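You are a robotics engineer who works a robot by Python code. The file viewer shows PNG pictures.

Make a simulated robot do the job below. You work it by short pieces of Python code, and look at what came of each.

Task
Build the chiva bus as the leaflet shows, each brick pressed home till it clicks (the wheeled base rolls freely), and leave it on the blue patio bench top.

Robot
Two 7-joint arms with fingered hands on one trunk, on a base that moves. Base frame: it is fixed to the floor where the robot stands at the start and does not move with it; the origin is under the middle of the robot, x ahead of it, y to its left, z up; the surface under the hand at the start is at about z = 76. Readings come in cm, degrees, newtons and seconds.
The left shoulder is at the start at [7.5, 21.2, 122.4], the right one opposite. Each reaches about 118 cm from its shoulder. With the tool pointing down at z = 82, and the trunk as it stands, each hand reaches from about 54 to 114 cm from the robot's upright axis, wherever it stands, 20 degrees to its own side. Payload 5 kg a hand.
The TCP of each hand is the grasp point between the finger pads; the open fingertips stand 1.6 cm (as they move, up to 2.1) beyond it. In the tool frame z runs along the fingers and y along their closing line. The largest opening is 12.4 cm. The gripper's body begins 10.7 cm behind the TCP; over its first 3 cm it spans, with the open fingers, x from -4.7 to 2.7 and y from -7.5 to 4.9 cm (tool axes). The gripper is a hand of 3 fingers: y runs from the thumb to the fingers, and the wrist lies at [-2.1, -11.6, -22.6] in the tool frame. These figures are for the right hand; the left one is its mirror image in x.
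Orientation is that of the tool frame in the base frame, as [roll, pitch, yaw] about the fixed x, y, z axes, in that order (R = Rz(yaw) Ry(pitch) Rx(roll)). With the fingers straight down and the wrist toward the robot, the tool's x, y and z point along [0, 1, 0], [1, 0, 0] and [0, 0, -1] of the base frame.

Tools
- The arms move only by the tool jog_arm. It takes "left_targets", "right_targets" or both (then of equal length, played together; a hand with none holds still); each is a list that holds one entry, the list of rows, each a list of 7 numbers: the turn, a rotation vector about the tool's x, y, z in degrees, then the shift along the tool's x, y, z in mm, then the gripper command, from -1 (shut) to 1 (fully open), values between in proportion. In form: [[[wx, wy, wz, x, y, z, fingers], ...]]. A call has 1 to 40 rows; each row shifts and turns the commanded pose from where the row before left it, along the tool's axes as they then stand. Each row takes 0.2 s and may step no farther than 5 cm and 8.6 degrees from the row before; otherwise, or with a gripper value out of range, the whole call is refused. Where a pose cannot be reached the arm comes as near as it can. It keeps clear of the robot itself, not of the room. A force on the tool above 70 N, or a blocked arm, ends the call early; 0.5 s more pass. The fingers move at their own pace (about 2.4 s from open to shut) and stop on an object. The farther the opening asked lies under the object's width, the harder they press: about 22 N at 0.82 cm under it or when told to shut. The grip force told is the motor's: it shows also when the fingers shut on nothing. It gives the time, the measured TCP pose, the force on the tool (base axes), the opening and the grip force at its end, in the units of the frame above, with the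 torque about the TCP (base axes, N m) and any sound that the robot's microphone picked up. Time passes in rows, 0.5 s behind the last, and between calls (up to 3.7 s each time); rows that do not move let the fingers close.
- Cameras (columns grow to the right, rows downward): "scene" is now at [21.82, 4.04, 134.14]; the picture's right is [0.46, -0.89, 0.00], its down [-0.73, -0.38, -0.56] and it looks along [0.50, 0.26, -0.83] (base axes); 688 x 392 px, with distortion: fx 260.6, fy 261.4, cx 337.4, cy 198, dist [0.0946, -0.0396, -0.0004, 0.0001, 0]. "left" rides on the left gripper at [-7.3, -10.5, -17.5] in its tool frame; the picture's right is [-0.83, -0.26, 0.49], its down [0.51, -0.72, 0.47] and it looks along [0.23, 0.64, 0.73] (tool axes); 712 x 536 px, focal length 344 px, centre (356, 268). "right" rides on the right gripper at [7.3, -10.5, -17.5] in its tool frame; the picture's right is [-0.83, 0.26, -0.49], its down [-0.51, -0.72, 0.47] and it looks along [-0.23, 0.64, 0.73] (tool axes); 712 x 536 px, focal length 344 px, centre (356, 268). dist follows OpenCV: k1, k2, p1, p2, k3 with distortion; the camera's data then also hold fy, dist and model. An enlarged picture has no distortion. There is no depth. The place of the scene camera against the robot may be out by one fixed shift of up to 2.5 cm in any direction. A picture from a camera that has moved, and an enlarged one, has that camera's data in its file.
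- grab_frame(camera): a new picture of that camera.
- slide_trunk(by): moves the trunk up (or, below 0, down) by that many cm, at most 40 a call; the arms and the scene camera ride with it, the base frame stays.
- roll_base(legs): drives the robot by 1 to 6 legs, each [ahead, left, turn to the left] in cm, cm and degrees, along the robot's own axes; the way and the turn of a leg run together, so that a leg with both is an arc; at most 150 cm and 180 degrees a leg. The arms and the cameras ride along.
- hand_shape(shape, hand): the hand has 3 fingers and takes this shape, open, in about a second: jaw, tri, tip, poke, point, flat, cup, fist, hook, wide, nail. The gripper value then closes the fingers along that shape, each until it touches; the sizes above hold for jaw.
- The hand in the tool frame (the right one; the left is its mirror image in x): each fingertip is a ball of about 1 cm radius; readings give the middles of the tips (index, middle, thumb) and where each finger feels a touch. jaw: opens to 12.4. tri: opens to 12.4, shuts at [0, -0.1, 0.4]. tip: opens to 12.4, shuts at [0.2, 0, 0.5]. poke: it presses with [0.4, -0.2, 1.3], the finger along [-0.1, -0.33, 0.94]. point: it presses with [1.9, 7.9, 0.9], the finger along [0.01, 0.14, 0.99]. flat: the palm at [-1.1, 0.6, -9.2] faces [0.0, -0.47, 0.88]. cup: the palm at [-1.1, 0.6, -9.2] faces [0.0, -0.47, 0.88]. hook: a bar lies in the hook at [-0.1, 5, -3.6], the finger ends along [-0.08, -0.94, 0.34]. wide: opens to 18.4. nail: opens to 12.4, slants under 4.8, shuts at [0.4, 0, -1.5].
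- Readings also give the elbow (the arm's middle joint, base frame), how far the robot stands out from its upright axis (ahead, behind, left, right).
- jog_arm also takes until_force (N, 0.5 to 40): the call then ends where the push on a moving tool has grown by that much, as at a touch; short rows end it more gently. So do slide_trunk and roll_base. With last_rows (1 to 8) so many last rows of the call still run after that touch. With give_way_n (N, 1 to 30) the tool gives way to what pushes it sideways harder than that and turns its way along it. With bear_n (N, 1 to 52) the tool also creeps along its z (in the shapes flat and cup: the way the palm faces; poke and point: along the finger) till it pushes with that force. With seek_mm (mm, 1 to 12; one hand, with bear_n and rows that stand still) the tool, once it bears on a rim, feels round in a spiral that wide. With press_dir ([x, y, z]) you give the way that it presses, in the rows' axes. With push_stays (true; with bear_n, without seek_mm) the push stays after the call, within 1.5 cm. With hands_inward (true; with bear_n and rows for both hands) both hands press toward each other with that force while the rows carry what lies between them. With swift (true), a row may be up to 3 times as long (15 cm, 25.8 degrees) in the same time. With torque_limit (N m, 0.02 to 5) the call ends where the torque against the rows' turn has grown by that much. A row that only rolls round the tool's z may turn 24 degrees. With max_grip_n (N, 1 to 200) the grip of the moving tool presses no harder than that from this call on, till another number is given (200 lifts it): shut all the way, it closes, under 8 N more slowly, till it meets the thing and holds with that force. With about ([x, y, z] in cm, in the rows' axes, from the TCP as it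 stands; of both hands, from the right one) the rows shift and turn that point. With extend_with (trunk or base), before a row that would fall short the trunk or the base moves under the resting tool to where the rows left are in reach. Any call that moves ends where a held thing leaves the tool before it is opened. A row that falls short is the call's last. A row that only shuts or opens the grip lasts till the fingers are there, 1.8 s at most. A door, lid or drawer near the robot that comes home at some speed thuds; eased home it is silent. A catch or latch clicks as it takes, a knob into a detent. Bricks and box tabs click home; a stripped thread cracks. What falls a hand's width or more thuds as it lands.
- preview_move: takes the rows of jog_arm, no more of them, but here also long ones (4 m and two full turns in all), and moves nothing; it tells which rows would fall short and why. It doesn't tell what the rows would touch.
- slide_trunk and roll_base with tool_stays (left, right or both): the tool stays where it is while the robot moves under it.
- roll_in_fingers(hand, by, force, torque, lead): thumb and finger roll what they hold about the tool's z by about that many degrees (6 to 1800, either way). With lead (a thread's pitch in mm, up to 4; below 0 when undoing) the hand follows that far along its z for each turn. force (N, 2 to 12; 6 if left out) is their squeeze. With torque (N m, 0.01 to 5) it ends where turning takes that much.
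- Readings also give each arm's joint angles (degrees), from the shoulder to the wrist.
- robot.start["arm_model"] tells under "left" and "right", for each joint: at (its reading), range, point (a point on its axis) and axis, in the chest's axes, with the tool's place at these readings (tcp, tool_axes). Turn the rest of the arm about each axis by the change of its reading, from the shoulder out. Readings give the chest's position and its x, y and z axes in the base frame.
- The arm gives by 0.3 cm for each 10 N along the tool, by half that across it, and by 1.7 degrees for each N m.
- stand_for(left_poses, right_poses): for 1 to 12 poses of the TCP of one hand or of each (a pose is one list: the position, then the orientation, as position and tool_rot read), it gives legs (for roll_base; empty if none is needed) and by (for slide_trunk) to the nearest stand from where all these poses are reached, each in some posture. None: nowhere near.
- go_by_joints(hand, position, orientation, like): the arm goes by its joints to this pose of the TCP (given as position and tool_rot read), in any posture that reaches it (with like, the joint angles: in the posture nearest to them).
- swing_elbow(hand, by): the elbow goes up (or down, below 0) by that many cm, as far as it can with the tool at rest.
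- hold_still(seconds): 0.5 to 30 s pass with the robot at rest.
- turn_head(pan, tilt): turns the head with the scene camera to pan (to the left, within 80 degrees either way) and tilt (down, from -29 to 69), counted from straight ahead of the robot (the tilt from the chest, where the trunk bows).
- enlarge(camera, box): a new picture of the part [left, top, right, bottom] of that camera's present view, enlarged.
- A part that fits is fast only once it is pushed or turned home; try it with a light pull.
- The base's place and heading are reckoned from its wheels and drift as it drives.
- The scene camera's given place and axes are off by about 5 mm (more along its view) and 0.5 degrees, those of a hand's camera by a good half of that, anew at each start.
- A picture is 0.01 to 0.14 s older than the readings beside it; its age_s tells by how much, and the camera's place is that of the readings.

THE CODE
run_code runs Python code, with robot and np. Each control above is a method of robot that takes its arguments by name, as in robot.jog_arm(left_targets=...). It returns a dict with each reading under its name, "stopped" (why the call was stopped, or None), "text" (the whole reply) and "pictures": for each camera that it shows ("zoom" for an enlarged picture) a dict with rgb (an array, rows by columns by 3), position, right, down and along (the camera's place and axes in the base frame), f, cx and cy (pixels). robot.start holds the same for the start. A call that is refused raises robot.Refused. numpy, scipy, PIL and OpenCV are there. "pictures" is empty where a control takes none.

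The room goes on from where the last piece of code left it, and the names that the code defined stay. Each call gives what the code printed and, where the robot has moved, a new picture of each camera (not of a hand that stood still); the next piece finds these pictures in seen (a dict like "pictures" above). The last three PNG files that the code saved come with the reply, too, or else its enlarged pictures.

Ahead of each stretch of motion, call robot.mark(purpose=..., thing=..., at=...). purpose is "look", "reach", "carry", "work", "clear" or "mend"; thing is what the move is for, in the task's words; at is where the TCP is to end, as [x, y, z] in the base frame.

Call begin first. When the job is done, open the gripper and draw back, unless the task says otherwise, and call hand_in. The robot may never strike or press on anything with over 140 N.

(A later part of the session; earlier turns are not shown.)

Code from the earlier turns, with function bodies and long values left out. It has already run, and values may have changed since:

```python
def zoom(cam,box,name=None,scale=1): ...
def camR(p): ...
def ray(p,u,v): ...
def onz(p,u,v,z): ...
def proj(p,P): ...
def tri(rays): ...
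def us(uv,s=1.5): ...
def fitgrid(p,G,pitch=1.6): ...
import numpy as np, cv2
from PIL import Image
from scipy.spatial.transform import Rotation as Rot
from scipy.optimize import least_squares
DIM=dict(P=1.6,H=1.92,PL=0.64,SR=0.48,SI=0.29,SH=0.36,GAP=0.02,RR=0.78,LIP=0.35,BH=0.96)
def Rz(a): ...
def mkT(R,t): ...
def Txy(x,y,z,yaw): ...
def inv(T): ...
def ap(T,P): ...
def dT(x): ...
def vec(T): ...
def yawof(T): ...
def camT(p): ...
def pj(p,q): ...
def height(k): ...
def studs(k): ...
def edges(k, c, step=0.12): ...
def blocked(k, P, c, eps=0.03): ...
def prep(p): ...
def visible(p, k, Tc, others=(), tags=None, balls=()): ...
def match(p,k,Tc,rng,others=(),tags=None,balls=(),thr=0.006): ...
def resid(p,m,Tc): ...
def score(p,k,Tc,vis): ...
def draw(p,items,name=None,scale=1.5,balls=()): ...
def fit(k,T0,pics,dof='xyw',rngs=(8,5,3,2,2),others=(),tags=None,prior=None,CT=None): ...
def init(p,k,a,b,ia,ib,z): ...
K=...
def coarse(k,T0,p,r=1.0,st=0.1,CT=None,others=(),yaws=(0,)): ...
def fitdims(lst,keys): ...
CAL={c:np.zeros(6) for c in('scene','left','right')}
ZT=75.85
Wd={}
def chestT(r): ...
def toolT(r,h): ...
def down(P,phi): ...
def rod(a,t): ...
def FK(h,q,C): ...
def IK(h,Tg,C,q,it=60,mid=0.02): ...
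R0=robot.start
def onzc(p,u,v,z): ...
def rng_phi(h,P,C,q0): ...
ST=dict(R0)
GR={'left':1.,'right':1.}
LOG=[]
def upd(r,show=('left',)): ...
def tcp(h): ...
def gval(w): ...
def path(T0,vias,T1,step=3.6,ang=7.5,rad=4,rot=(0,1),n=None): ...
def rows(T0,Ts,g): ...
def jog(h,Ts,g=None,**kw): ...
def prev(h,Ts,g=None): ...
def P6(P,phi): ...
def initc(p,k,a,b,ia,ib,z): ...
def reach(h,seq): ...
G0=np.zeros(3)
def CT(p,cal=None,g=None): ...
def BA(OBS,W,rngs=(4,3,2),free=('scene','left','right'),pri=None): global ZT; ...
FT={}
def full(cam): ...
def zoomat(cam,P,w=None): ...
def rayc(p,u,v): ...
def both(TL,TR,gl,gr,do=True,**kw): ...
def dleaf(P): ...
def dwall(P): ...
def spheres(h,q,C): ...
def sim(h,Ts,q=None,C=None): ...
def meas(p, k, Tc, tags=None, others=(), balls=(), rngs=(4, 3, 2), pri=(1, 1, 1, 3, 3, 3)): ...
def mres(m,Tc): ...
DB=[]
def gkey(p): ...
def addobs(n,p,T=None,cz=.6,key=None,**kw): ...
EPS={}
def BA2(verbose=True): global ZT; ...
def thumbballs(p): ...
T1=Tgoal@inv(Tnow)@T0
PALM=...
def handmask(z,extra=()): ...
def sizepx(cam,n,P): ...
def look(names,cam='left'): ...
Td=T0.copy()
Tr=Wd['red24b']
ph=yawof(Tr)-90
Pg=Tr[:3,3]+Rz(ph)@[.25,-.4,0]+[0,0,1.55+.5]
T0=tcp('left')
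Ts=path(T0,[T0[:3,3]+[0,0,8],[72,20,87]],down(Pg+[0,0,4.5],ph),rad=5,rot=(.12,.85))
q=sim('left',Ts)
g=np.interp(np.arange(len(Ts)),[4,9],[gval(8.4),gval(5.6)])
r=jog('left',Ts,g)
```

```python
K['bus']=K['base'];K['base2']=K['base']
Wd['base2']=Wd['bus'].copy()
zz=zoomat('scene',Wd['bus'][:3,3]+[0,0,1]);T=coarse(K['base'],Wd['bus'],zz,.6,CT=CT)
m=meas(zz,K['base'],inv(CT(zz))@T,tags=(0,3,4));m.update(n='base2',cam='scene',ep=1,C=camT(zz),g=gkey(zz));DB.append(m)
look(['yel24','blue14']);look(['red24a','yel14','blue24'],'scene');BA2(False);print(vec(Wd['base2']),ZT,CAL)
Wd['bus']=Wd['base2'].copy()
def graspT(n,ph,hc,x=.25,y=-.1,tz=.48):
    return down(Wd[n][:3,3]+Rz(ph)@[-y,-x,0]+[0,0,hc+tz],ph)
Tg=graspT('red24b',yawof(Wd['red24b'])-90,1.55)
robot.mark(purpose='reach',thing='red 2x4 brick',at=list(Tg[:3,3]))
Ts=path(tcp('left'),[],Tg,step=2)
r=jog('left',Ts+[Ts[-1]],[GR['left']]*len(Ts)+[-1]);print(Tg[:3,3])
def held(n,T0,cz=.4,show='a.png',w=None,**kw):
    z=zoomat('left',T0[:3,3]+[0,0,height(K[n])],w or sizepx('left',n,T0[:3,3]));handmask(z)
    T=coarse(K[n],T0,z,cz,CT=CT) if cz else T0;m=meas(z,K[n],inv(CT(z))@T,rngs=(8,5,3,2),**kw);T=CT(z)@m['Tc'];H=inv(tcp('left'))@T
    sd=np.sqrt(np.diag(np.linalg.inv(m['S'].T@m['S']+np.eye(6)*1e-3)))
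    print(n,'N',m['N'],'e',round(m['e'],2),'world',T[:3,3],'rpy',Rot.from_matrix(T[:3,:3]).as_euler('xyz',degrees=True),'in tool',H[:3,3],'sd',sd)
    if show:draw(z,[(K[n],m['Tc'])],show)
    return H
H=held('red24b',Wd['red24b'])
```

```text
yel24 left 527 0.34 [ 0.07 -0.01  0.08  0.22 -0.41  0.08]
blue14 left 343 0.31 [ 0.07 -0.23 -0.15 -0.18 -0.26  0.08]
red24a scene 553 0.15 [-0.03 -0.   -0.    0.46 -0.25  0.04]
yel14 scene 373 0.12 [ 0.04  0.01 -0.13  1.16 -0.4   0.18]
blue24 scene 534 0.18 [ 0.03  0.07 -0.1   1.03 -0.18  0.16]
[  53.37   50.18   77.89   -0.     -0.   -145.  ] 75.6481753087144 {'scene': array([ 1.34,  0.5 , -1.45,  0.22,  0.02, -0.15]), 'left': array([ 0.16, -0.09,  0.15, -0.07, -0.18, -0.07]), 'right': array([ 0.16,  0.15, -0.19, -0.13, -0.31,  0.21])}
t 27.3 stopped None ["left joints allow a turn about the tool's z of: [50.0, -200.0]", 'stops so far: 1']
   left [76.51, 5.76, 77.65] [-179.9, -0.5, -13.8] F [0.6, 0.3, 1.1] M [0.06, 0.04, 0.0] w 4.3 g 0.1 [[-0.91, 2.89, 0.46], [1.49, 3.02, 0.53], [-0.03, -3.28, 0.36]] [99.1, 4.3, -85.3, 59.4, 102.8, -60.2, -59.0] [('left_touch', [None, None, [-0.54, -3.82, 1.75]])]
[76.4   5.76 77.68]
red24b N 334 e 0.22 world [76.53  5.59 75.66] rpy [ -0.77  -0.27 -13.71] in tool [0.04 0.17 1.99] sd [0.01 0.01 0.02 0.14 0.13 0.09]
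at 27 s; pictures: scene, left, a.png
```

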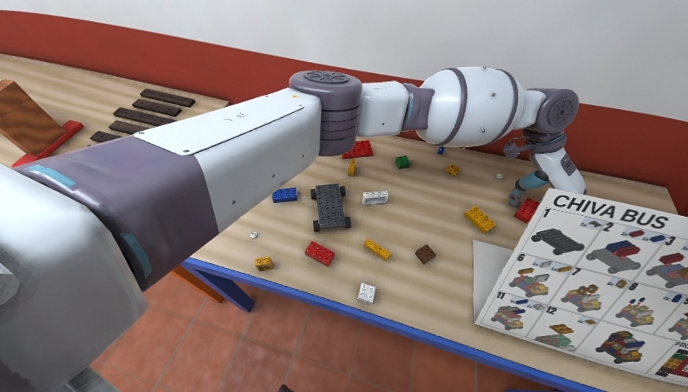

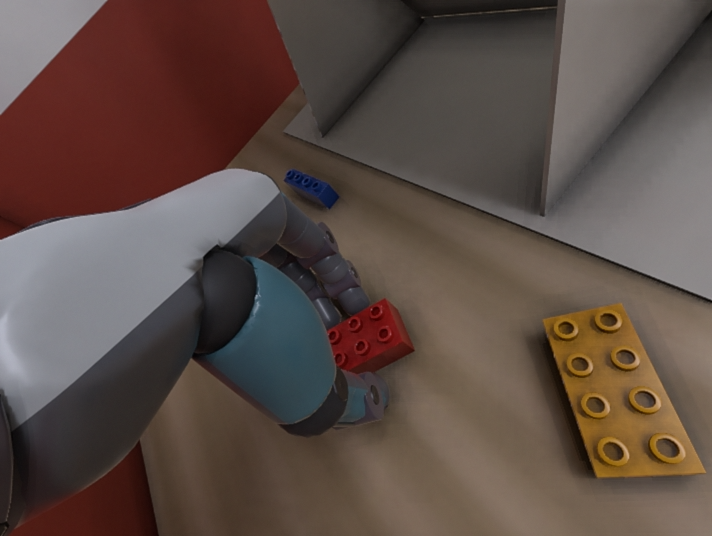

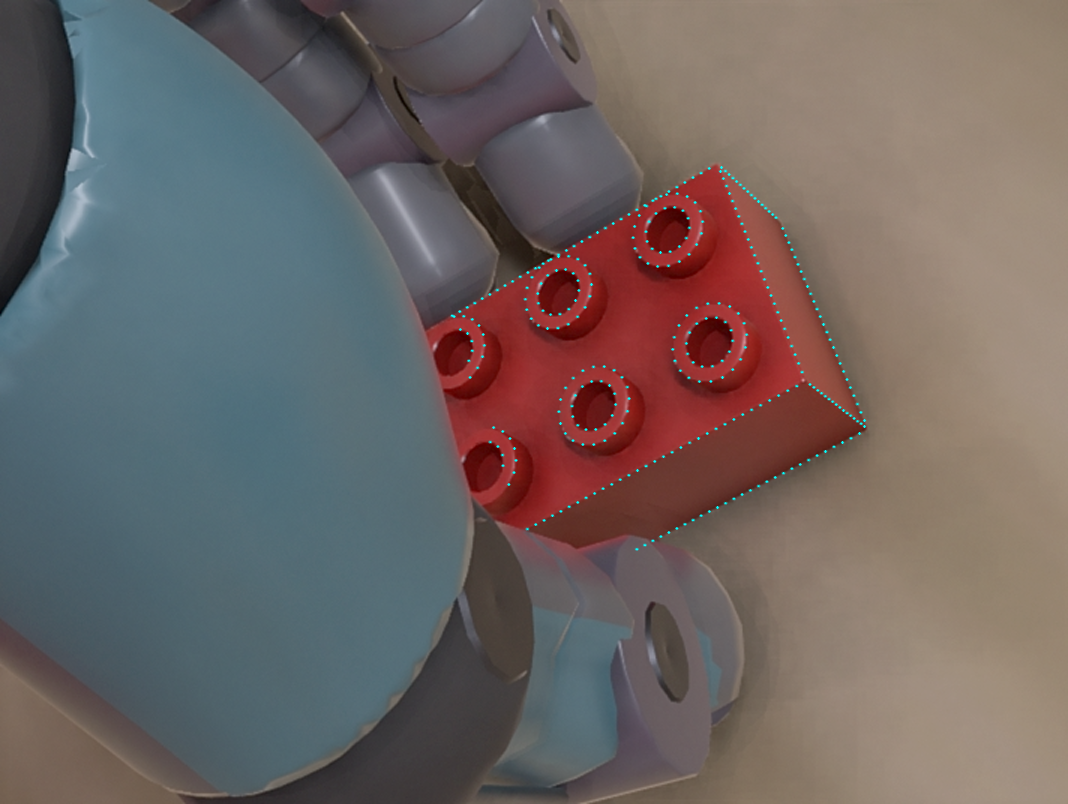

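```python
zz=zoomat('scene',tcp('left')[:3,3]+[0,2,1]);Image.fromarray(zz['rgb']).resize((1376,784),Image.LANCZOS).save('a.png')
zoom('left',[300,340,420,450],'b.png',1.5)
print(LOG[-1]['text'])
```

```text
time: 27.3
left_position: [76.51, 5.76, 77.65]
left_tool_rot: [-179.9, -0.5, -13.8]
left_force: [0.6, 0.3, 1.1]
left_torque: [0.06, 0.04, 0.0]
left_gripper_width: 4.3
left_grip_force: 0.1
left_shape: jaw
left_fingertips: [[-0.91, 2.89, 0.46], [1.49, 3.02, 0.53], [-0.03, -3.28, 0.36]]
left_touch: [-, -, [-0.54, -3.82, 1.75]]
left_joint angles: [99.1, 4.3, -85.3, 59.4, 102.8, -60.2, -59.0]
left_elbow: [53.38, 50.51, 106.79]
right_position: [55.84, -3.91, 108.98]
right_tool_rot: [180.0, 0.0, 90.2]
right_force: [-0.5, -0.2, 0.6]
right_torque: [0.01, -0.01, -0.03]
right_gripper_width: 12.35
right_grip_force: 0.1
right_shape: jaw
right_fingertips: [[0.92, 7.16, 0.41], [-1.59, 7.15, 0.46], [0.03, -7.26, 0.2]]
right_joint angles: [97.7, 83.5, -53.4, 138.0, 70.5, -80.4, 54.2]
right_elbow: [16.74, -39.37, 121.28]
left joints allow a turn about the tool's z of: [50.0, -200.0]
trunk travel left (down, up): [-41.8, 14.6]
robot x, y, heading: [0.35, 28.86, 0.2]
stands out: [87.3, 26.4, 29.7, 76.8]
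chest position: [6.2, 28.98, 123.38]
chest axes: [[0.8798, 0.0033, -0.4754], [-0.0038, 1.0, -0.0001], [0.4754, 0.0019, 0.8798]]
head pan, tilt: [27.6, 55.8]
stops so far: 1
at 28 s; pictures: a.png, b.png
```

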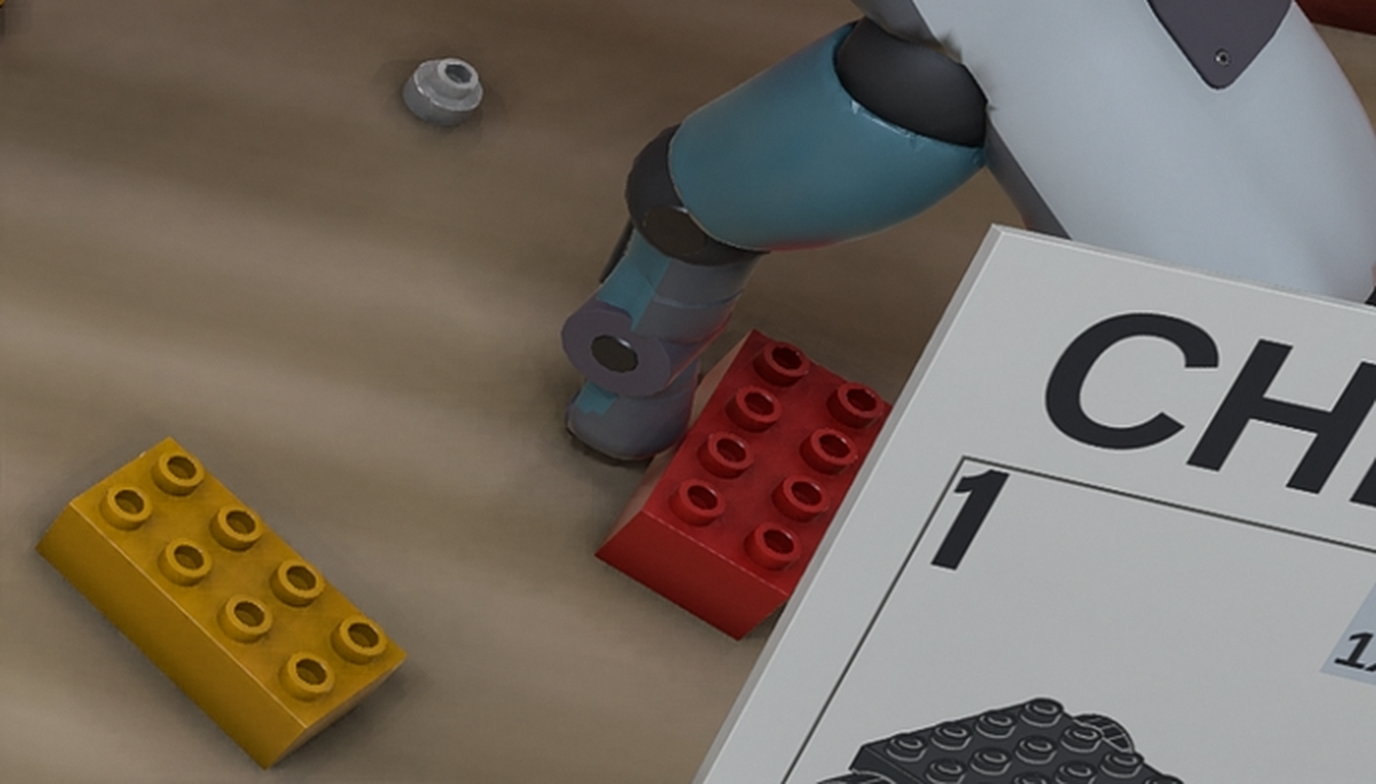

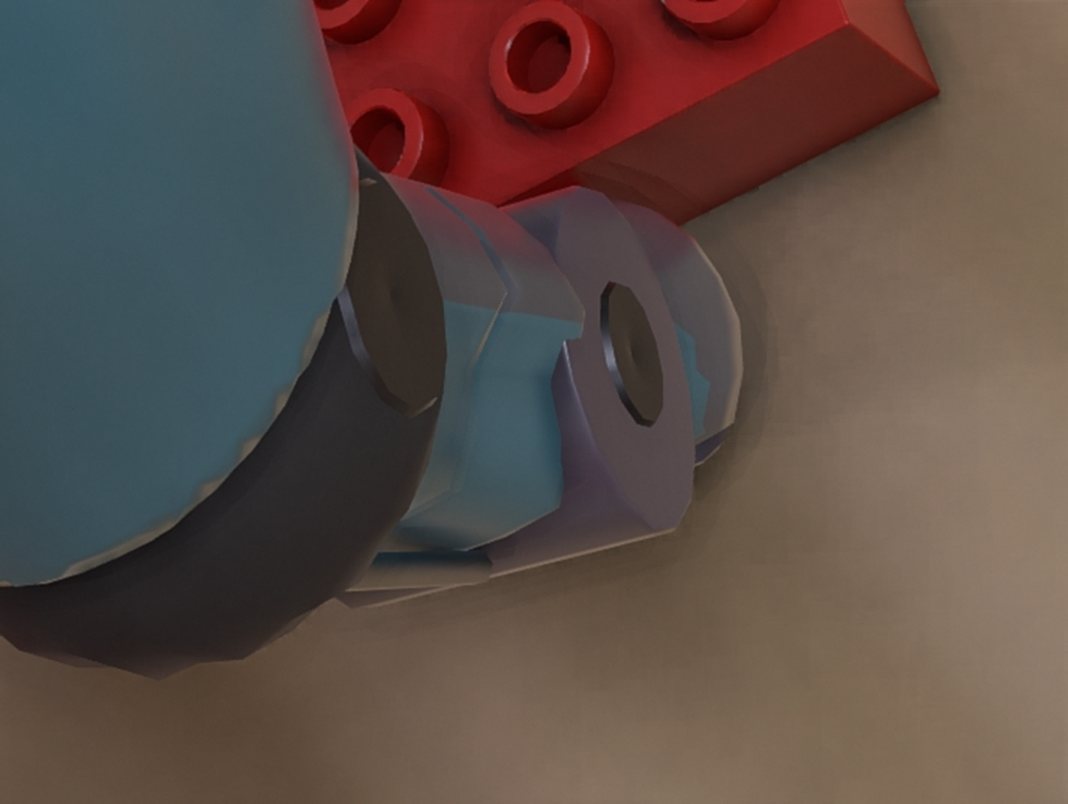

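```python
r=robot.grab_frame(camera='left');print(r['text'])
r=robot.preview_move(left_targets=[[[0,0,0,0,0,0,-1]]]);print(r['text'],tcp('left'))
```

```text
taken
every row is in reach
left fingertips at the last pose, as now bent (base frame): [[75.0, 3.8, 77.2], [77.4, 3.2, 77.2], [77.1, 8.5, 77.3]] [[ 0.97 -0.24  0.01 76.51]
 [-0.24 -0.97 -0.    5.76]
 [ 0.01 -0.   -1.   77.65]
 [ 0.    0.    0.    1.  ]]
at 28 s; pictures: scene, left
```

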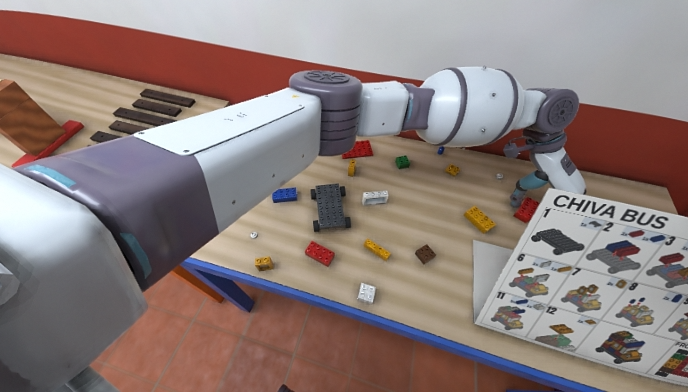

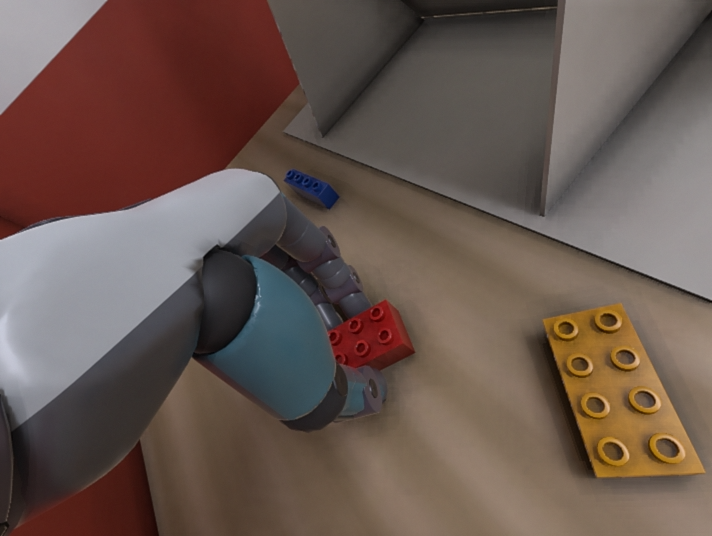

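```python
T0=tcp('left');T1=T0.copy();T1[2,3]+=.6
robot.mark(purpose='mend',thing='red 2x4 brick',at=list(T1[:3,3]))
r=jog('left',[T0,T1,T1],gval(4.2))
r=jog('left',[tcp('left')]*3,-1)
H=held('red24b',Wd['red24b'])
```

```text
t 28.9 stopped None ["left joints allow a turn about the tool's z of: [50.0, -200.0]", 'stops so far: 1']
   left [76.48, 5.94, 78.28] [-179.9, -0.5, -13.8] F [0.4, -0.4, -0.3] M [-0.02, -0.02, -0.02] w 4.38 g 0.1 [[-0.95, 3.13, 0.5], [1.44, 3.03, 0.49], [0.02, -3.22, 0.2]] [99.3, 4.7, -85.1, 60.1, 102.7, -60.3, -58.5] []
t 30.8 stopped None ["left joints allow a turn about the tool's z of: [50.0, -200.0]", 'stops so far: 1']
   left [76.47, 5.94, 78.27] [180.0, -0.4, -13.8] F [-0.4, -0.1, 0.2] M [0.01, 0.05, 0.01] w 2.64 g 21.7 [[-0.81, 2.09, 0.54], [1.61, 2.18, 0.41], [0.03, -2.44, 0.28]] [99.3, 4.7, -85.1, 60.0, 102.7, -60.4, -58.5] [('left_touch', [[-0.78, 1.37, 0.39], [1.56, 1.4, 0.47], [0.05, -1.75, 0.3]])]
red24b N 318 e 0.24 world [76.78  5.81 75.69] rpy [ -0.11  -0.64 -14.18] in tool [0.31 0.05 2.58] sd [0.01 0.01 0.02 0.15 0.13 0.09]
at 31 s; pictures: scene, left, a.png
```

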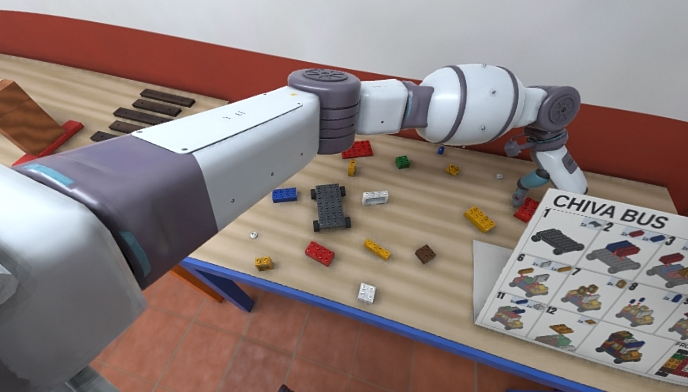

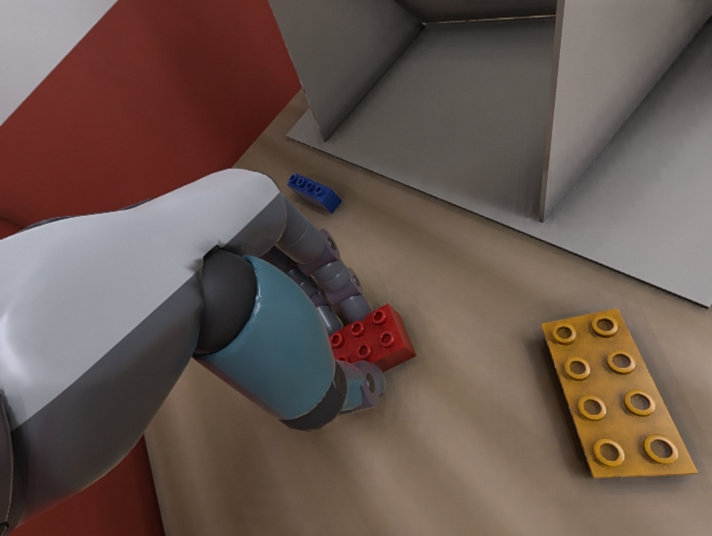

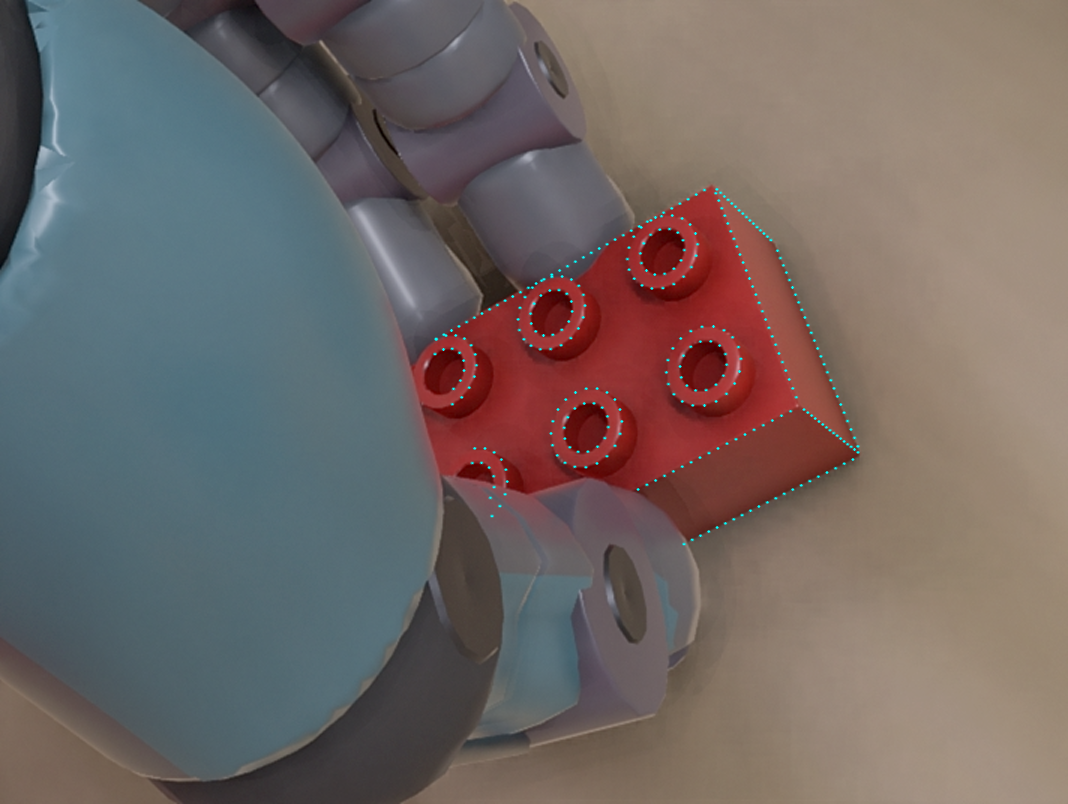

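```python
import inspect
BAsrc='''
def BA2(verbose=True):
    global ZT
    names=sorted({m['n'] for m in DB});gs=sorted({m['g'] for m in DB});cams=['scene','left','right']
    ni={n:23+3*i for i,n in enumerate(names)};o=23+3*len(names);gi={g:o+6*i for i,g in enumerate(gs)}
    x=np.concatenate([CAL[c] for c in cams]+[G0,[ZT,2.24]]+[[W2[n][0,3],W2[n][1,3],yawof(W2[n])] for n in names]+[EPS.get(g,np.zeros(6)) for g in gs]);x0=x.copy()
    pr=np.full(len(x),1e3);mu=x.copy();pr[:18]=[2,2,2,.5,.5,.5]+[.25,.25,.35,.3,.3,.3]*2;mu[:18]=0;pr[o:]=[.07,.07,.07,.07,.07,.07]*len(gs);mu[o:]=0
    mu[21]=ZPRI[0];pr[21]=ZPRI[1]
    def one(m,x):
        c=cams.index(m['cam'])*6;C=m['C']@dT(x[gi[m['g']]:][:6])@dT(x[c:c+6])
        if m['ep']==0:C=Txy(60+x[18],40+x[19],0,x[20])@Txy(-60,-40,0,0)@C
        a=x[ni[m['n']]:];return mres(m,inv(C)@Txy(a[0],a[1],x[21]+(x[22] if m['n'].startswith('base') else 0),a[2]))
    for it in range(3):
        A=np.diag(1/pr**2);b=(mu-x)/pr**2;E=[]
        for m in DB:
            c=cams.index(m['cam'])*6;ix=np.r_[c:c+6,18:23,ni[m['n']]:ni[m['n']]+3,gi[m['g']]:gi[m['g']]+6];r=one(m,x);J=[]
            for i in ix: y=x.copy();y[i]+=1e-3;J.append((one(m,y)-r)/1e-3)
            J=np.array(J).T;w=1/np.sqrt(1+r@r/16);A[np.ix_(ix,ix)]+=w*J.T@J;b[ix]-=w*J.T@r;E.append(np.linalg.norm(r))
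        for Mt,Tc,yc in TOUCH:
            f=lambda c:np.array([((Mt@dT(c)@Tc)[1,3]-yc)/.05]);r=f(x[6:12]);J=np.array([(f(x[6:12]+np.eye(6)[i]*1e-3)-r)/1e-3 for i in range(6)]).T
            A[6:12,6:12]+=J.T@J;b[6:12]-=J.T@r
        x=x+np.linalg.solve(A,b)
    sd=np.sqrt(np.diag(np.linalg.inv(A)))
    for i,c in enumerate(cams):CAL[c]=x[6*i:6*i+6]
    G0[:]=x[18:21];ZT=x[21]
    for n in names:a=x[ni[n]:];W2[n]=Txy(a[0],a[1],ZT+(x[22] if n.startswith('base') else 0),a[2])
    for g in gs:EPS[g]=x[gi[g]:][:6]
    if verbose:print('ZT',round(ZT,2),'bh',round(x[22],2),G0,CAL,'sd left',sd[6:12],'eps',[EPS[m['g']] for m in DB[-1:]])
'''
exec(BAsrc);W2=Wd
Mt=inv(tcp('left'))@camT(full('left'));print(vec(Mt))
TOUCH=[(Mt,inv(Mt@dT(CAL['left']))@H,-.18)];ZPRI=(75.9,.04)
BA2();Wd['bus']=Wd['base2'].copy();print(vec(Wd['bus']))
H=held('red24b',Wd['red24b'],show=None)
BH=DIM['BH'];h1=BH;h2=BH+1.92;h3=h2+1.92;h4=h3+1.92;h5=h4+.64;h6=h5+1.92
def slot(i,j,z,yaw): return Txy((i-3.5)*1.6,(j-1.5)*1.6,z,yaw)
SL=dict(red24b=slot(4.5,1.5,h1,90),blue24=slot(2.5,1.5,h1,90),red24a=slot(.5,1.5,h1,90),yel24=slot(6.5,1.5,h1,90),green1=slot(2.5,1.5,h2,90),slope=slot(6.5,1.5,h2,0),wr1=slot(7,0,h2,0),wr2=slot(7,3,h2,0),yel14=slot(0,1.5,h2,90),wwin=slot(5,1.5,h2,90),ywin1=slot(2.5,0,h2,0),ywin2=slot(2.5,3,h2,0),cyl1=slot(0,0,h3,0),cyl2=slot(0,3,h3,0),roof=slot(2.5,1.5,h4,0),brown=slot(.5,.5,h5,0),green2=slot(.5,2.5,h5,0),white=slot(3.5,1.5,h5,0),blue14=slot(5,1.5,h5,90),yplate=slot(.5,1.5,h6,0))
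BUILT=[]
def goalT(n,H,up=0,bus=None): return (Wd['bus'] if bus is None else bus)@SL[n]@Txy(0,0,up,0)@inv(H)
def phiof(T): return np.degrees(np.arctan2(T[1,1],T[0,1]))
T1=goalT('red24b',H,1.3);print(T1[:3,3],phiof(T1))
T0=tcp('left');Ts=path(T0,[T0[:3,3]+[0,1,8],[60,38,87]],T1,rad=5,rot=(.1,.85));sim('left',Ts);prev('left',Ts)
```

```text
[  -7.33  -10.4   -17.46  -31.87  -48.92 -144.15]
ZT 75.89 bh 2.24 [-0.29  0.21  0.04] {'scene': array([ 1.33,  0.41, -1.68,  0.22, -0.03, -0.23]), 'left': array([ 0.08, -0.12, -0.1 , -0.13, -0.22, -0.14]), 'right': array([ 0.24,  0.07, -0.41, -0.08, -0.35,  0.14])} sd left [0.05 0.04 0.04 0.05 0.05 0.06] eps [array([ 0.01, -0.06,  0.  , -0.04, -0.  , -0.01])]
[  53.28   50.22   78.14   -0.     -0.   -144.91]
red24b N 316 e 0.23 world [76.82  5.93 75.92] rpy [ -0.1   -0.62 -14.09] in tool [ 0.32 -0.07  2.35] sd [0.01 0.01 0.02 0.15 0.13 0.09]
[51.73 49.51 82.75] -144.61623625718676
left leaf (10.8, 'palm', 6) wall (7.0, 'fore', 1) err 0.0 q [ 92.  57. -79. 112. 110. -86. -93.] elbow [ 34.32  88.28 110.26]
every row is in reach
left fingertips at the last pose, as now bent (base frame): [[49.4, 48.7, 82.1], [50.7, 46.7, 82.2], [53.6, 50.7, 82.3]]
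at 31 s; pictures: scene, 277_zoom.png
```

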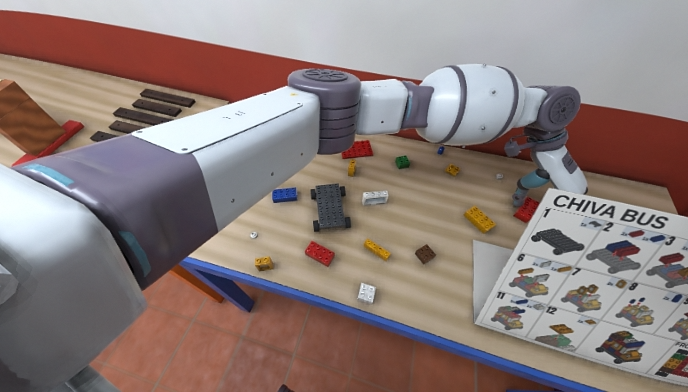

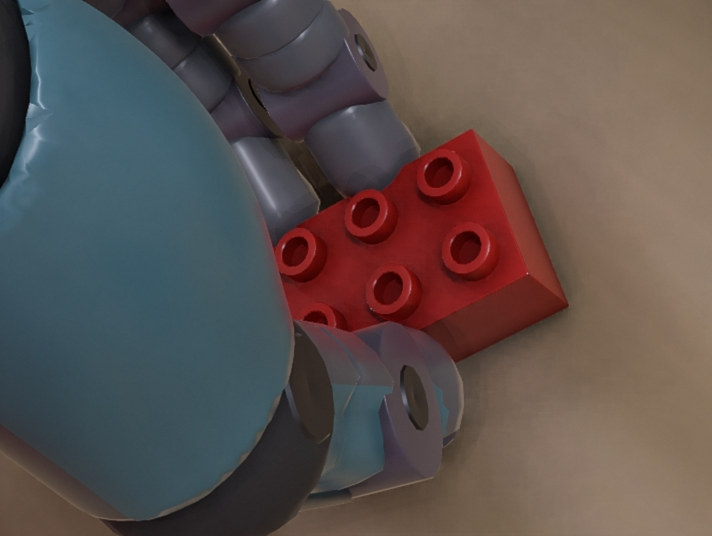

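```python
robot.mark(purpose='carry',thing='red 2x4 brick',at=list(goalT('red24b',H)[:3,3]))
r=jog('left',Ts,-1)
def buslist(bus=None):
    bus=Wd['bus'] if bus is None else bus;return [('base',K['base'],bus)]+[(n,K[n],bus@SL[n]) for n in BUILT]
def fitrel(pics,n=None,H=None,rngs=(8,5,3,2),show=True,bus0=None,tagsb=None,prH=(.3,.3,.3,3,3,3)):
    # per picture: pose of the bus and of the held part n; returns the lists
    out=[];bus0=Wd['bus'] if bus0 is None else bus0
    for z,nm in zip(pics,['a.png','b.png','c.png']):
        Ci=inv(CT(z));Tb=Ci@bus0;Th=Ci@tcp('left')@H if n else None
        items=lambda Tb:[(a,k,Tb@(SL[a] if a!='base' else np.eye(4))) for a,k,_ in buslist()]
        oth=lambda Tb,a,Th:[(k,T) for b,k,T in items(Tb) if b!=a]+([(K[n],Th)] if n else [])
        balls=[(ap(Ci@tcp('left'),t),1.05) for t in ST['left_fingertips']] if z['cam']=='scene' else ()
        if n:
            vis=visible(z,K[n],Th,[(k,T) for b,k,T in items(Tb)],balls=balls)
            if len(vis[0])>15:
                g=np.arange(-.3,.31,.075);Th=max([mkT(np.eye(3),[a,b,0])@Th for a in g for b in g],key=lambda T:score(z,K[n],T,vis))
            mh=meas(z,K[n],Th,others=[(k,T) for b,k,T in items(Tb)],balls=balls,rngs=rngs[1:],pri=prH);Th=mh['Tc']
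        vs=[(k,SL[a] if a!='base' else np.eye(4),visible(z,k,T,oth(Tb,a,Th),(0,3,4) if a=='base' else None,balls)) for a,k,T in items(Tb)];vs=[(k,S,[u[::2] for u in v]) for k,S,v in vs if len(v[0])>10]
        g=np.arange(-.4,.41,.08);Tb=max([mkT(np.eye(3),[a,b,0])@Tb for a in g for b in g],key=lambda T:sum(score(z,k,T@S,v)*len(v[0]) for k,S,v in vs))
        y=np.zeros(6)
        for rng in rngs:
            T=Tb@dT(y);M=[(SL[a] if a!='base' else np.eye(4),match(z,k,Tk,rng,oth(T,a,Th),(0,3,4) if a=='base' else None,balls)) for a,k,Tk in items(T)]
            f=lambda y,T=Tb:np.concatenate([resid(z,m,T@dT(y)@S) for S,m in M])
            y=least_squares(lambda y:np.r_[f(y),y/[1,1,1,1,1,3]],y,loss='soft_l1',f_scale=max(.4,rng/5)).x
        Tb=Tb@dT(y);r0=f(np.zeros(6),Tb);J=np.array([(f(np.eye(6)[i]*1e-3,Tb)-r0)/1e-3 for i in range(6)]).T/np.sqrt(1+(r0/.7)**2)[:,None]
        w,V=np.linalg.eigh(J.T@J/(.35**2*max(len(r0),25)/25));mb=dict(Tc=Tb,S=(V*np.sqrt(np.maximum(w,0))).T,N=len(r0),e=np.median(abs(r0)))
        Tw=CT(z)@Tb;s=f"{z['cam']}: bus N{mb['N']} e{mb['e']:.2f} {Tw[:3,3]} {Rot.from_matrix(Tw[:3,:3]).as_euler('xyz',degrees=True)}"
        if n:
            E=relerr(n,inv(Tb)@Th);s+=f" | part N{mh['N']} e{mh['e']:.2f} off(bus axes) {E}"
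        print(s);out.append(dict(z=z,mb=mb,mh=mh if n else None))
        if show:draw(z,([(K[n],Th)] if n else [])+[(k,T) for a,k,T in items(Tb)],nm)
    return out
def relerr(n,Tpb):
    return np.r_[Tpb[:3,3]-SL[n][:3,3],np.degrees(Rot.from_matrix(Tpb[:3,:3]@SL[n][:3,:3].T).as_rotvec())]
def shots(n,w=200,cams=('left','scene')):
    P=ap(Wd['bus']@SL[n],[0,0,1.5]);o=[]
    for c in cams:
        z=zoomat(c,P,w if c=='left' else None);handmask(z);o.append(z)
    return o
o=fitrel(shots('red24b',220),'red24b',H)
```

```text
t 34.8 stopped None ["left joints allow a turn about the tool's z of: [110.0, -220.0]", 'stops so far: 1']
   left [51.52, 49.18, 82.56] [180.0, -0.1, -54.3] F [0.3, -0.2, -0.2] M [0.01, -0.01, 0.0] w 2.63 g 22.0 [[-0.81, 2.09, 0.54], [1.51, 2.19, 0.38], [-0.04, -2.4, 0.39]] [95.9, 56.8, -83.8, 112.7, 110.9, -83.5, -92.9] [('left_touch', [[-0.76, 1.39, 0.46], [1.63, 1.55, 0.44], [0.02, -1.72, 0.3]])]
left: bus N458 e0.45 [53.47 50.21 78.36] [   0.07   -0.33 -144.8 ] | part N304 e0.38 off(bus axes) [ 0.31  0.23  1.03  0.95  1.09 -0.35]
scene: bus N558 e0.30 [53.21 50.17 78.22] [   0.53   -0.02 -144.87] | part N278 e0.42 off(bus axes) [ 0.38  0.22  1.32  0.67  1.81 -0.51]
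at 35 s; pictures: scene, left, a.png, b.png
```

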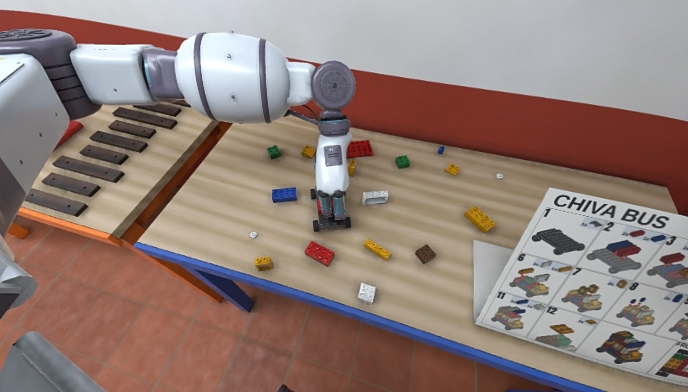

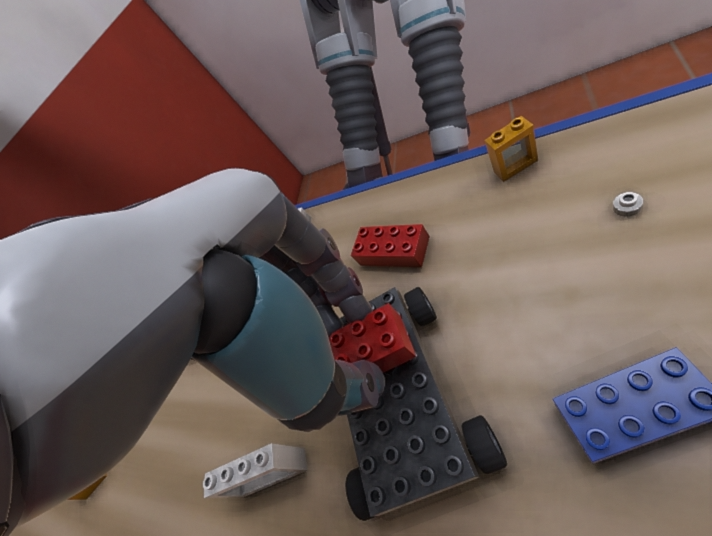

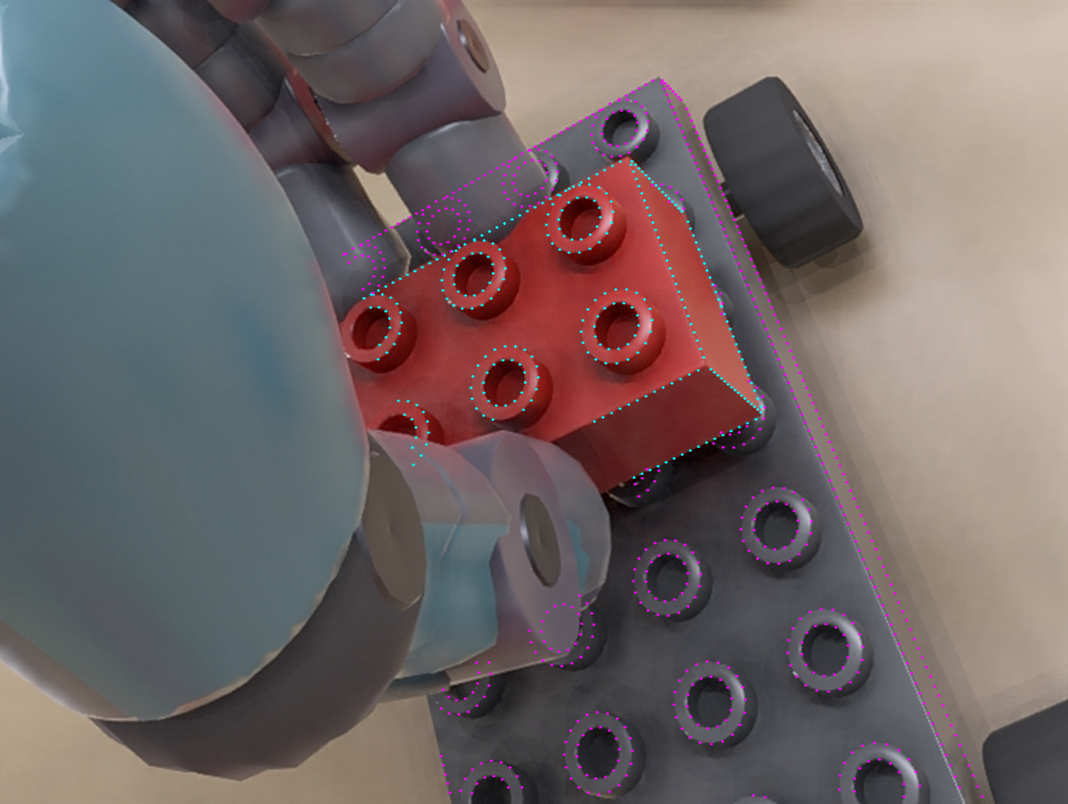

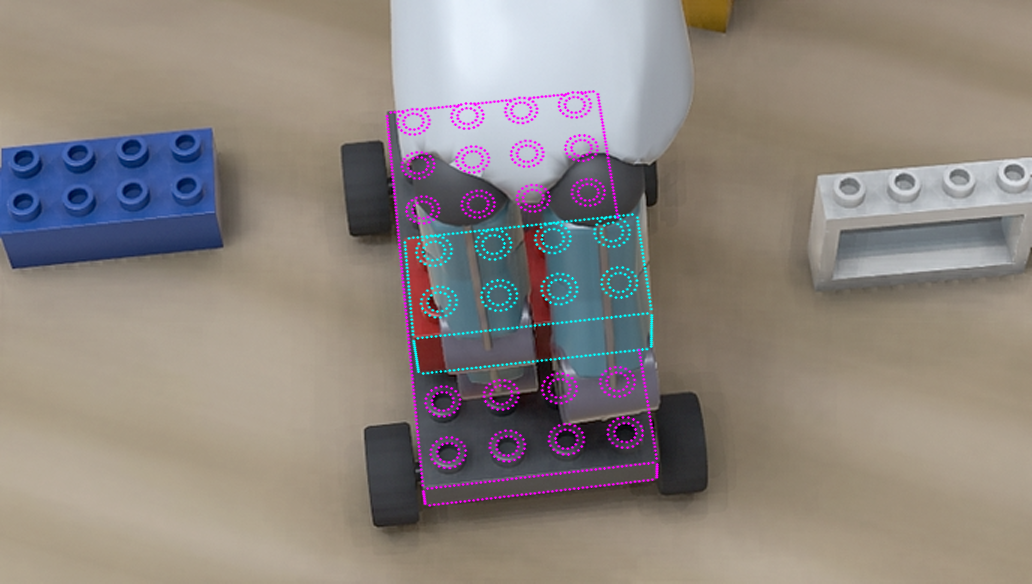

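```python
def handballs():
    t=np.array(ST['left_fingertips'],float);Bf=[];Bt=[]
    for i in(0,1):
        for s,r in((0,1.05),(.3,1.1),(.6,1.3),(1,1.35),(1.5,1.4),(2,1.4)):Bf.append((t[i]+[0,.35*s,-3*s],r))
    for d,r in(([0,0,0],1.2),([0,-.3,.5],1.1),([0,-.3,-.8],1.3),([0,-.5,-1.6],1.55),([0,-.4,-2.8],1.4),([0,-.4,-4],1.4)):Bt.append((t[2]+d,r))
    return Bf,Bt
def fitrel(pics,n=None,H=None,rngs=(8,5,3,2),show=True,bus0=None,prH=(.3,.3,.3,3,3,3),Th0=None):
    out=[];bus0=Wd['bus'] if bus0 is None else bus0;Bf,Bt=handballs()
    for z,nm in zip(pics,['a.png','b.png','c.png']):
        Ci=inv(CT(z));Tb=Ci@bus0;Th=(Ci@tcp('left')@H if Th0 is None else Ci@Th0) if n else None
        items=lambda Tb:[(a,k,Tb@(SL[a] if a!='base' else np.eye(4))) for a,k,_ in buslist()]
        oth=lambda Tb,a,Th:[(k,T) for b,k,T in items(Tb) if b!=a]+([(K[n],Th)] if n else [])
        Tt=Ci@tcp('left');balls=[(ap(Tt,c),r) for c,r in Bf+Bt]
        if n:
            bh=[(c,r) for c,r in balls if np.linalg.norm(c)<np.linalg.norm(ap(Th,[0,0,height(K[n])]))+(-.3 if z['cam']=='left' else .5)] if z['cam']!='left' else [(ap(Tt,c),r*.93) for c,r in Bt]
            vis=visible(z,K[n],Th,[(k,T) for b,k,T in items(Tb)],balls=bh)
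            if len(vis[0])>15:
                g=np.arange(-.3,.31,.06) if z['cam']!='left' else np.arange(-.15,.16,.03);Th=max([mkT(np.eye(3),[a,b,0])@Th for a in g for b in g],key=lambda T:score(z,K[n],T,vis))
            mh=meas(z,K[n],Th,others=[(k,T) for b,k,T in items(Tb)],balls=bh,rngs=rngs[1:],pri=prH);Th=mh['Tc']
        vs=[(k,SL[a] if a!='base' else np.eye(4),visible(z,k,T,oth(Tb,a,Th),(0,3,4) if a=='base' else None,balls)) for a,k,T in items(Tb)];vs=[(k,S,[u[::2] for u in v]) for k,S,v in vs if len(v[0])>10]
        g=np.arange(-.48,.49,.08);Tb=max([mkT(np.eye(3),[a,b,0])@Tb for a in g for b in g],key=lambda T:sum(score(z,k,T@S,v)*len(v[0]) for k,S,v in vs))
        y=np.zeros(6)
        for rng in rngs:
            T=Tb@dT(y);M=[(SL[a] if a!='base' else np.eye(4),match(z,k,Tk,rng,oth(T,a,Th),(0,3,4) if a=='base' else None,balls)) for a,k,Tk in items(T)]
            f=lambda y,T=Tb:np.concatenate([resid(z,m,T@dT(y)@S) for S,m in M])
            y=least_squares(lambda y:np.r_[f(y),y/[1,1,1,1,1,3]],y,loss='soft_l1',f_scale=max(.4,rng/5)).x
        Tb=Tb@dT(y);r0=f(np.zeros(6),Tb);J=np.array([(f(np.eye(6)[i]*1e-3,Tb)-r0)/1e-3 for i in range(6)]).T/np.sqrt(1+(r0/.7)**2)[:,None]
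        w,V=np.linalg.eigh(J.T@J/(.35**2*max(len(r0),25)/25));mb=dict(Tc=Tb,S=(V*np.sqrt(np.maximum(w,0))).T,N=len(r0),e=np.median(abs(r0)))
        Tw=CT(z)@Tb;s=f"{z['cam']}: bus N{mb['N']} e{mb['e']:.2f} {Tw[:3,3]} {Rot.from_matrix(Tw[:3,:3]).as_euler('xyz',degrees=True)}"
        if n:
            E=relerr(n,inv(Tb)@Th);s+=f" | part N{mh['N']} e{mh['e']:.2f} off {E} in tool {(inv(Tt)@Th)[:3,3]}"
        print(s);out.append(dict(z=z,mb=mb,mh=mh if n else None,bus=Tw,part=CT(z)@Th if n else None))
        if show:
            im=draw(z,([(K[n],Th)] if n else [])+[(k,T) for a,k,T in items(Tb)],None,balls=[b for b in balls[12:]] if z['cam']=='left' else balls)
            if show==2:
                for c,r in balls:u,v=pj(z,c[None])[0]*1.5;cv2.circle(im,(int(u),int(v)),int(r*z['f']/c[2]*1.5),(255,255,0),1)
            Image.fromarray(im).save(nm)
    return out
o=fitrel(shots('red24b',250),'red24b',H,show=2)
```

```text
left: bus N462 e0.37 [53.47 50.2  78.36] [   0.29   -0.4  -144.78] | part N269 e0.37 off [ 0.32  0.23  1.03  0.7   1.13 -0.41] in tool [ 0.51 -0.27  2.2 ]
scene: bus N492 e0.26 [53.21 50.18 78.24] [   0.48    0.25 -144.87] | part N124 e0.27 off [0.42 0.22 1.46 0.7  1.96 0.07] in tool [0.35 0.08 1.91]
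at 35 s; pictures: a.png, b.png
```

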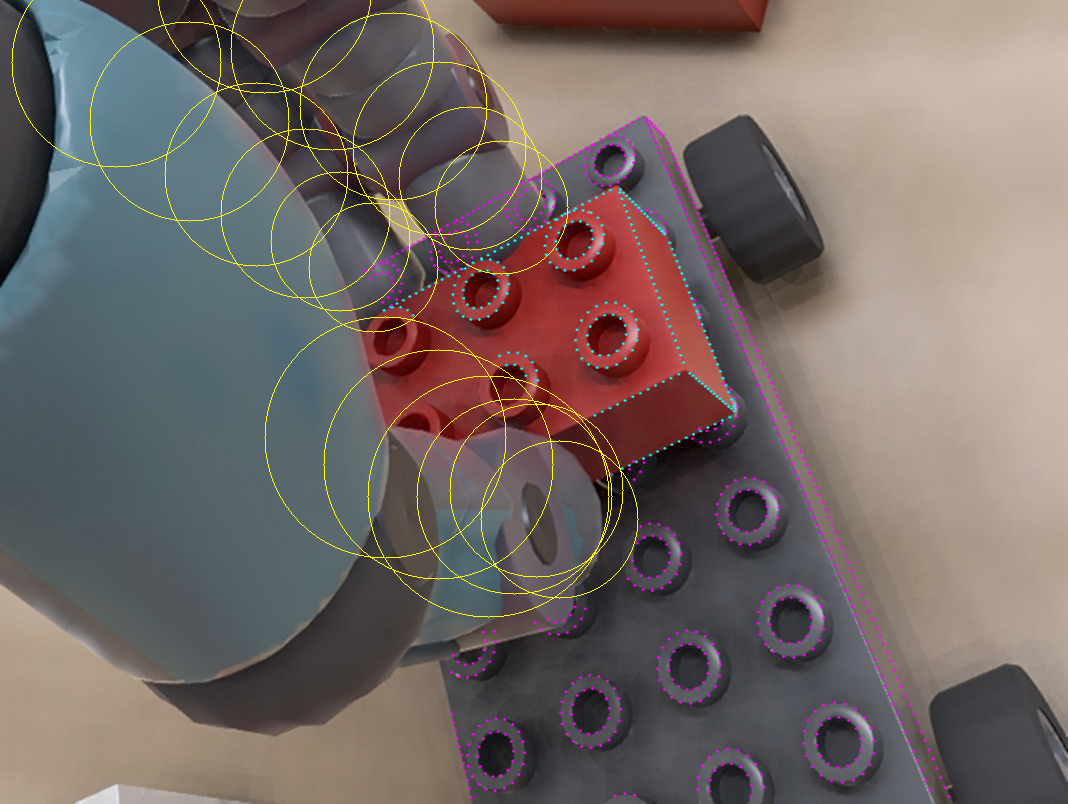

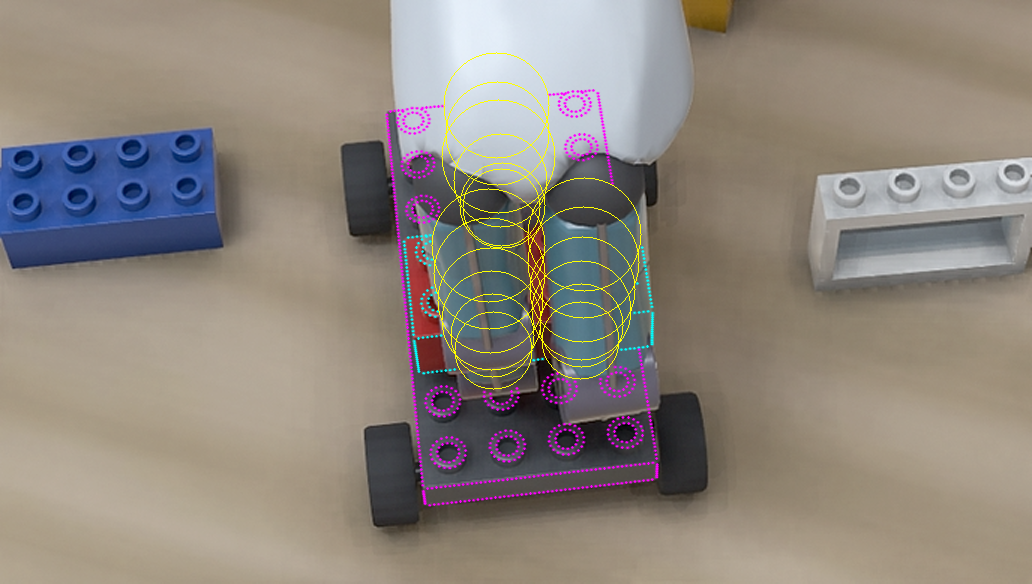

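```python
M0={h:inv(toolT(R0,h))@camT(robot.start['pictures'][h]) for h in('left','right')};print(vec(M0['left']))
def tcp(h): return camT(full(h))@inv(M0[h])
def rpy(T): return np.r_[T[:3,3],Rot.from_matrix(T[:3,:3]).as_euler('xyz',degrees=True)]
FT.clear();print(rpy(tcp('left')),ST['left_position'],ST['left_tool_rot'])
for i in range(2):
    o=fitrel(shots('red24b',250,('left',)),'red24b',H,show=False)
```

```text
[  -7.35  -10.53  -17.47  -31.7   -48.87 -144.16]
[ 51.7   49.03  82.7  179.9   -0.01 -54.25] [51.52, 49.18, 82.56] [180.0, -0.1, -54.3]
left: bus N474 e0.36 [53.47 50.2  78.36] [   0.27   -0.41 -144.79] | part N284 e0.38 off [ 0.31  0.23  1.03  0.74  1.16 -0.39] in tool [ 0.29 -0.22  2.34]
left: bus N475 e0.36 [53.47 50.2  78.36] [   0.28   -0.41 -144.79] | part N284 e0.38 off [ 0.31  0.23  1.03  0.72  1.17 -0.39] in tool [ 0.29 -0.22  2.34]
at 35 s; pictures: 289_zoom.png, 290_zoom.png
```

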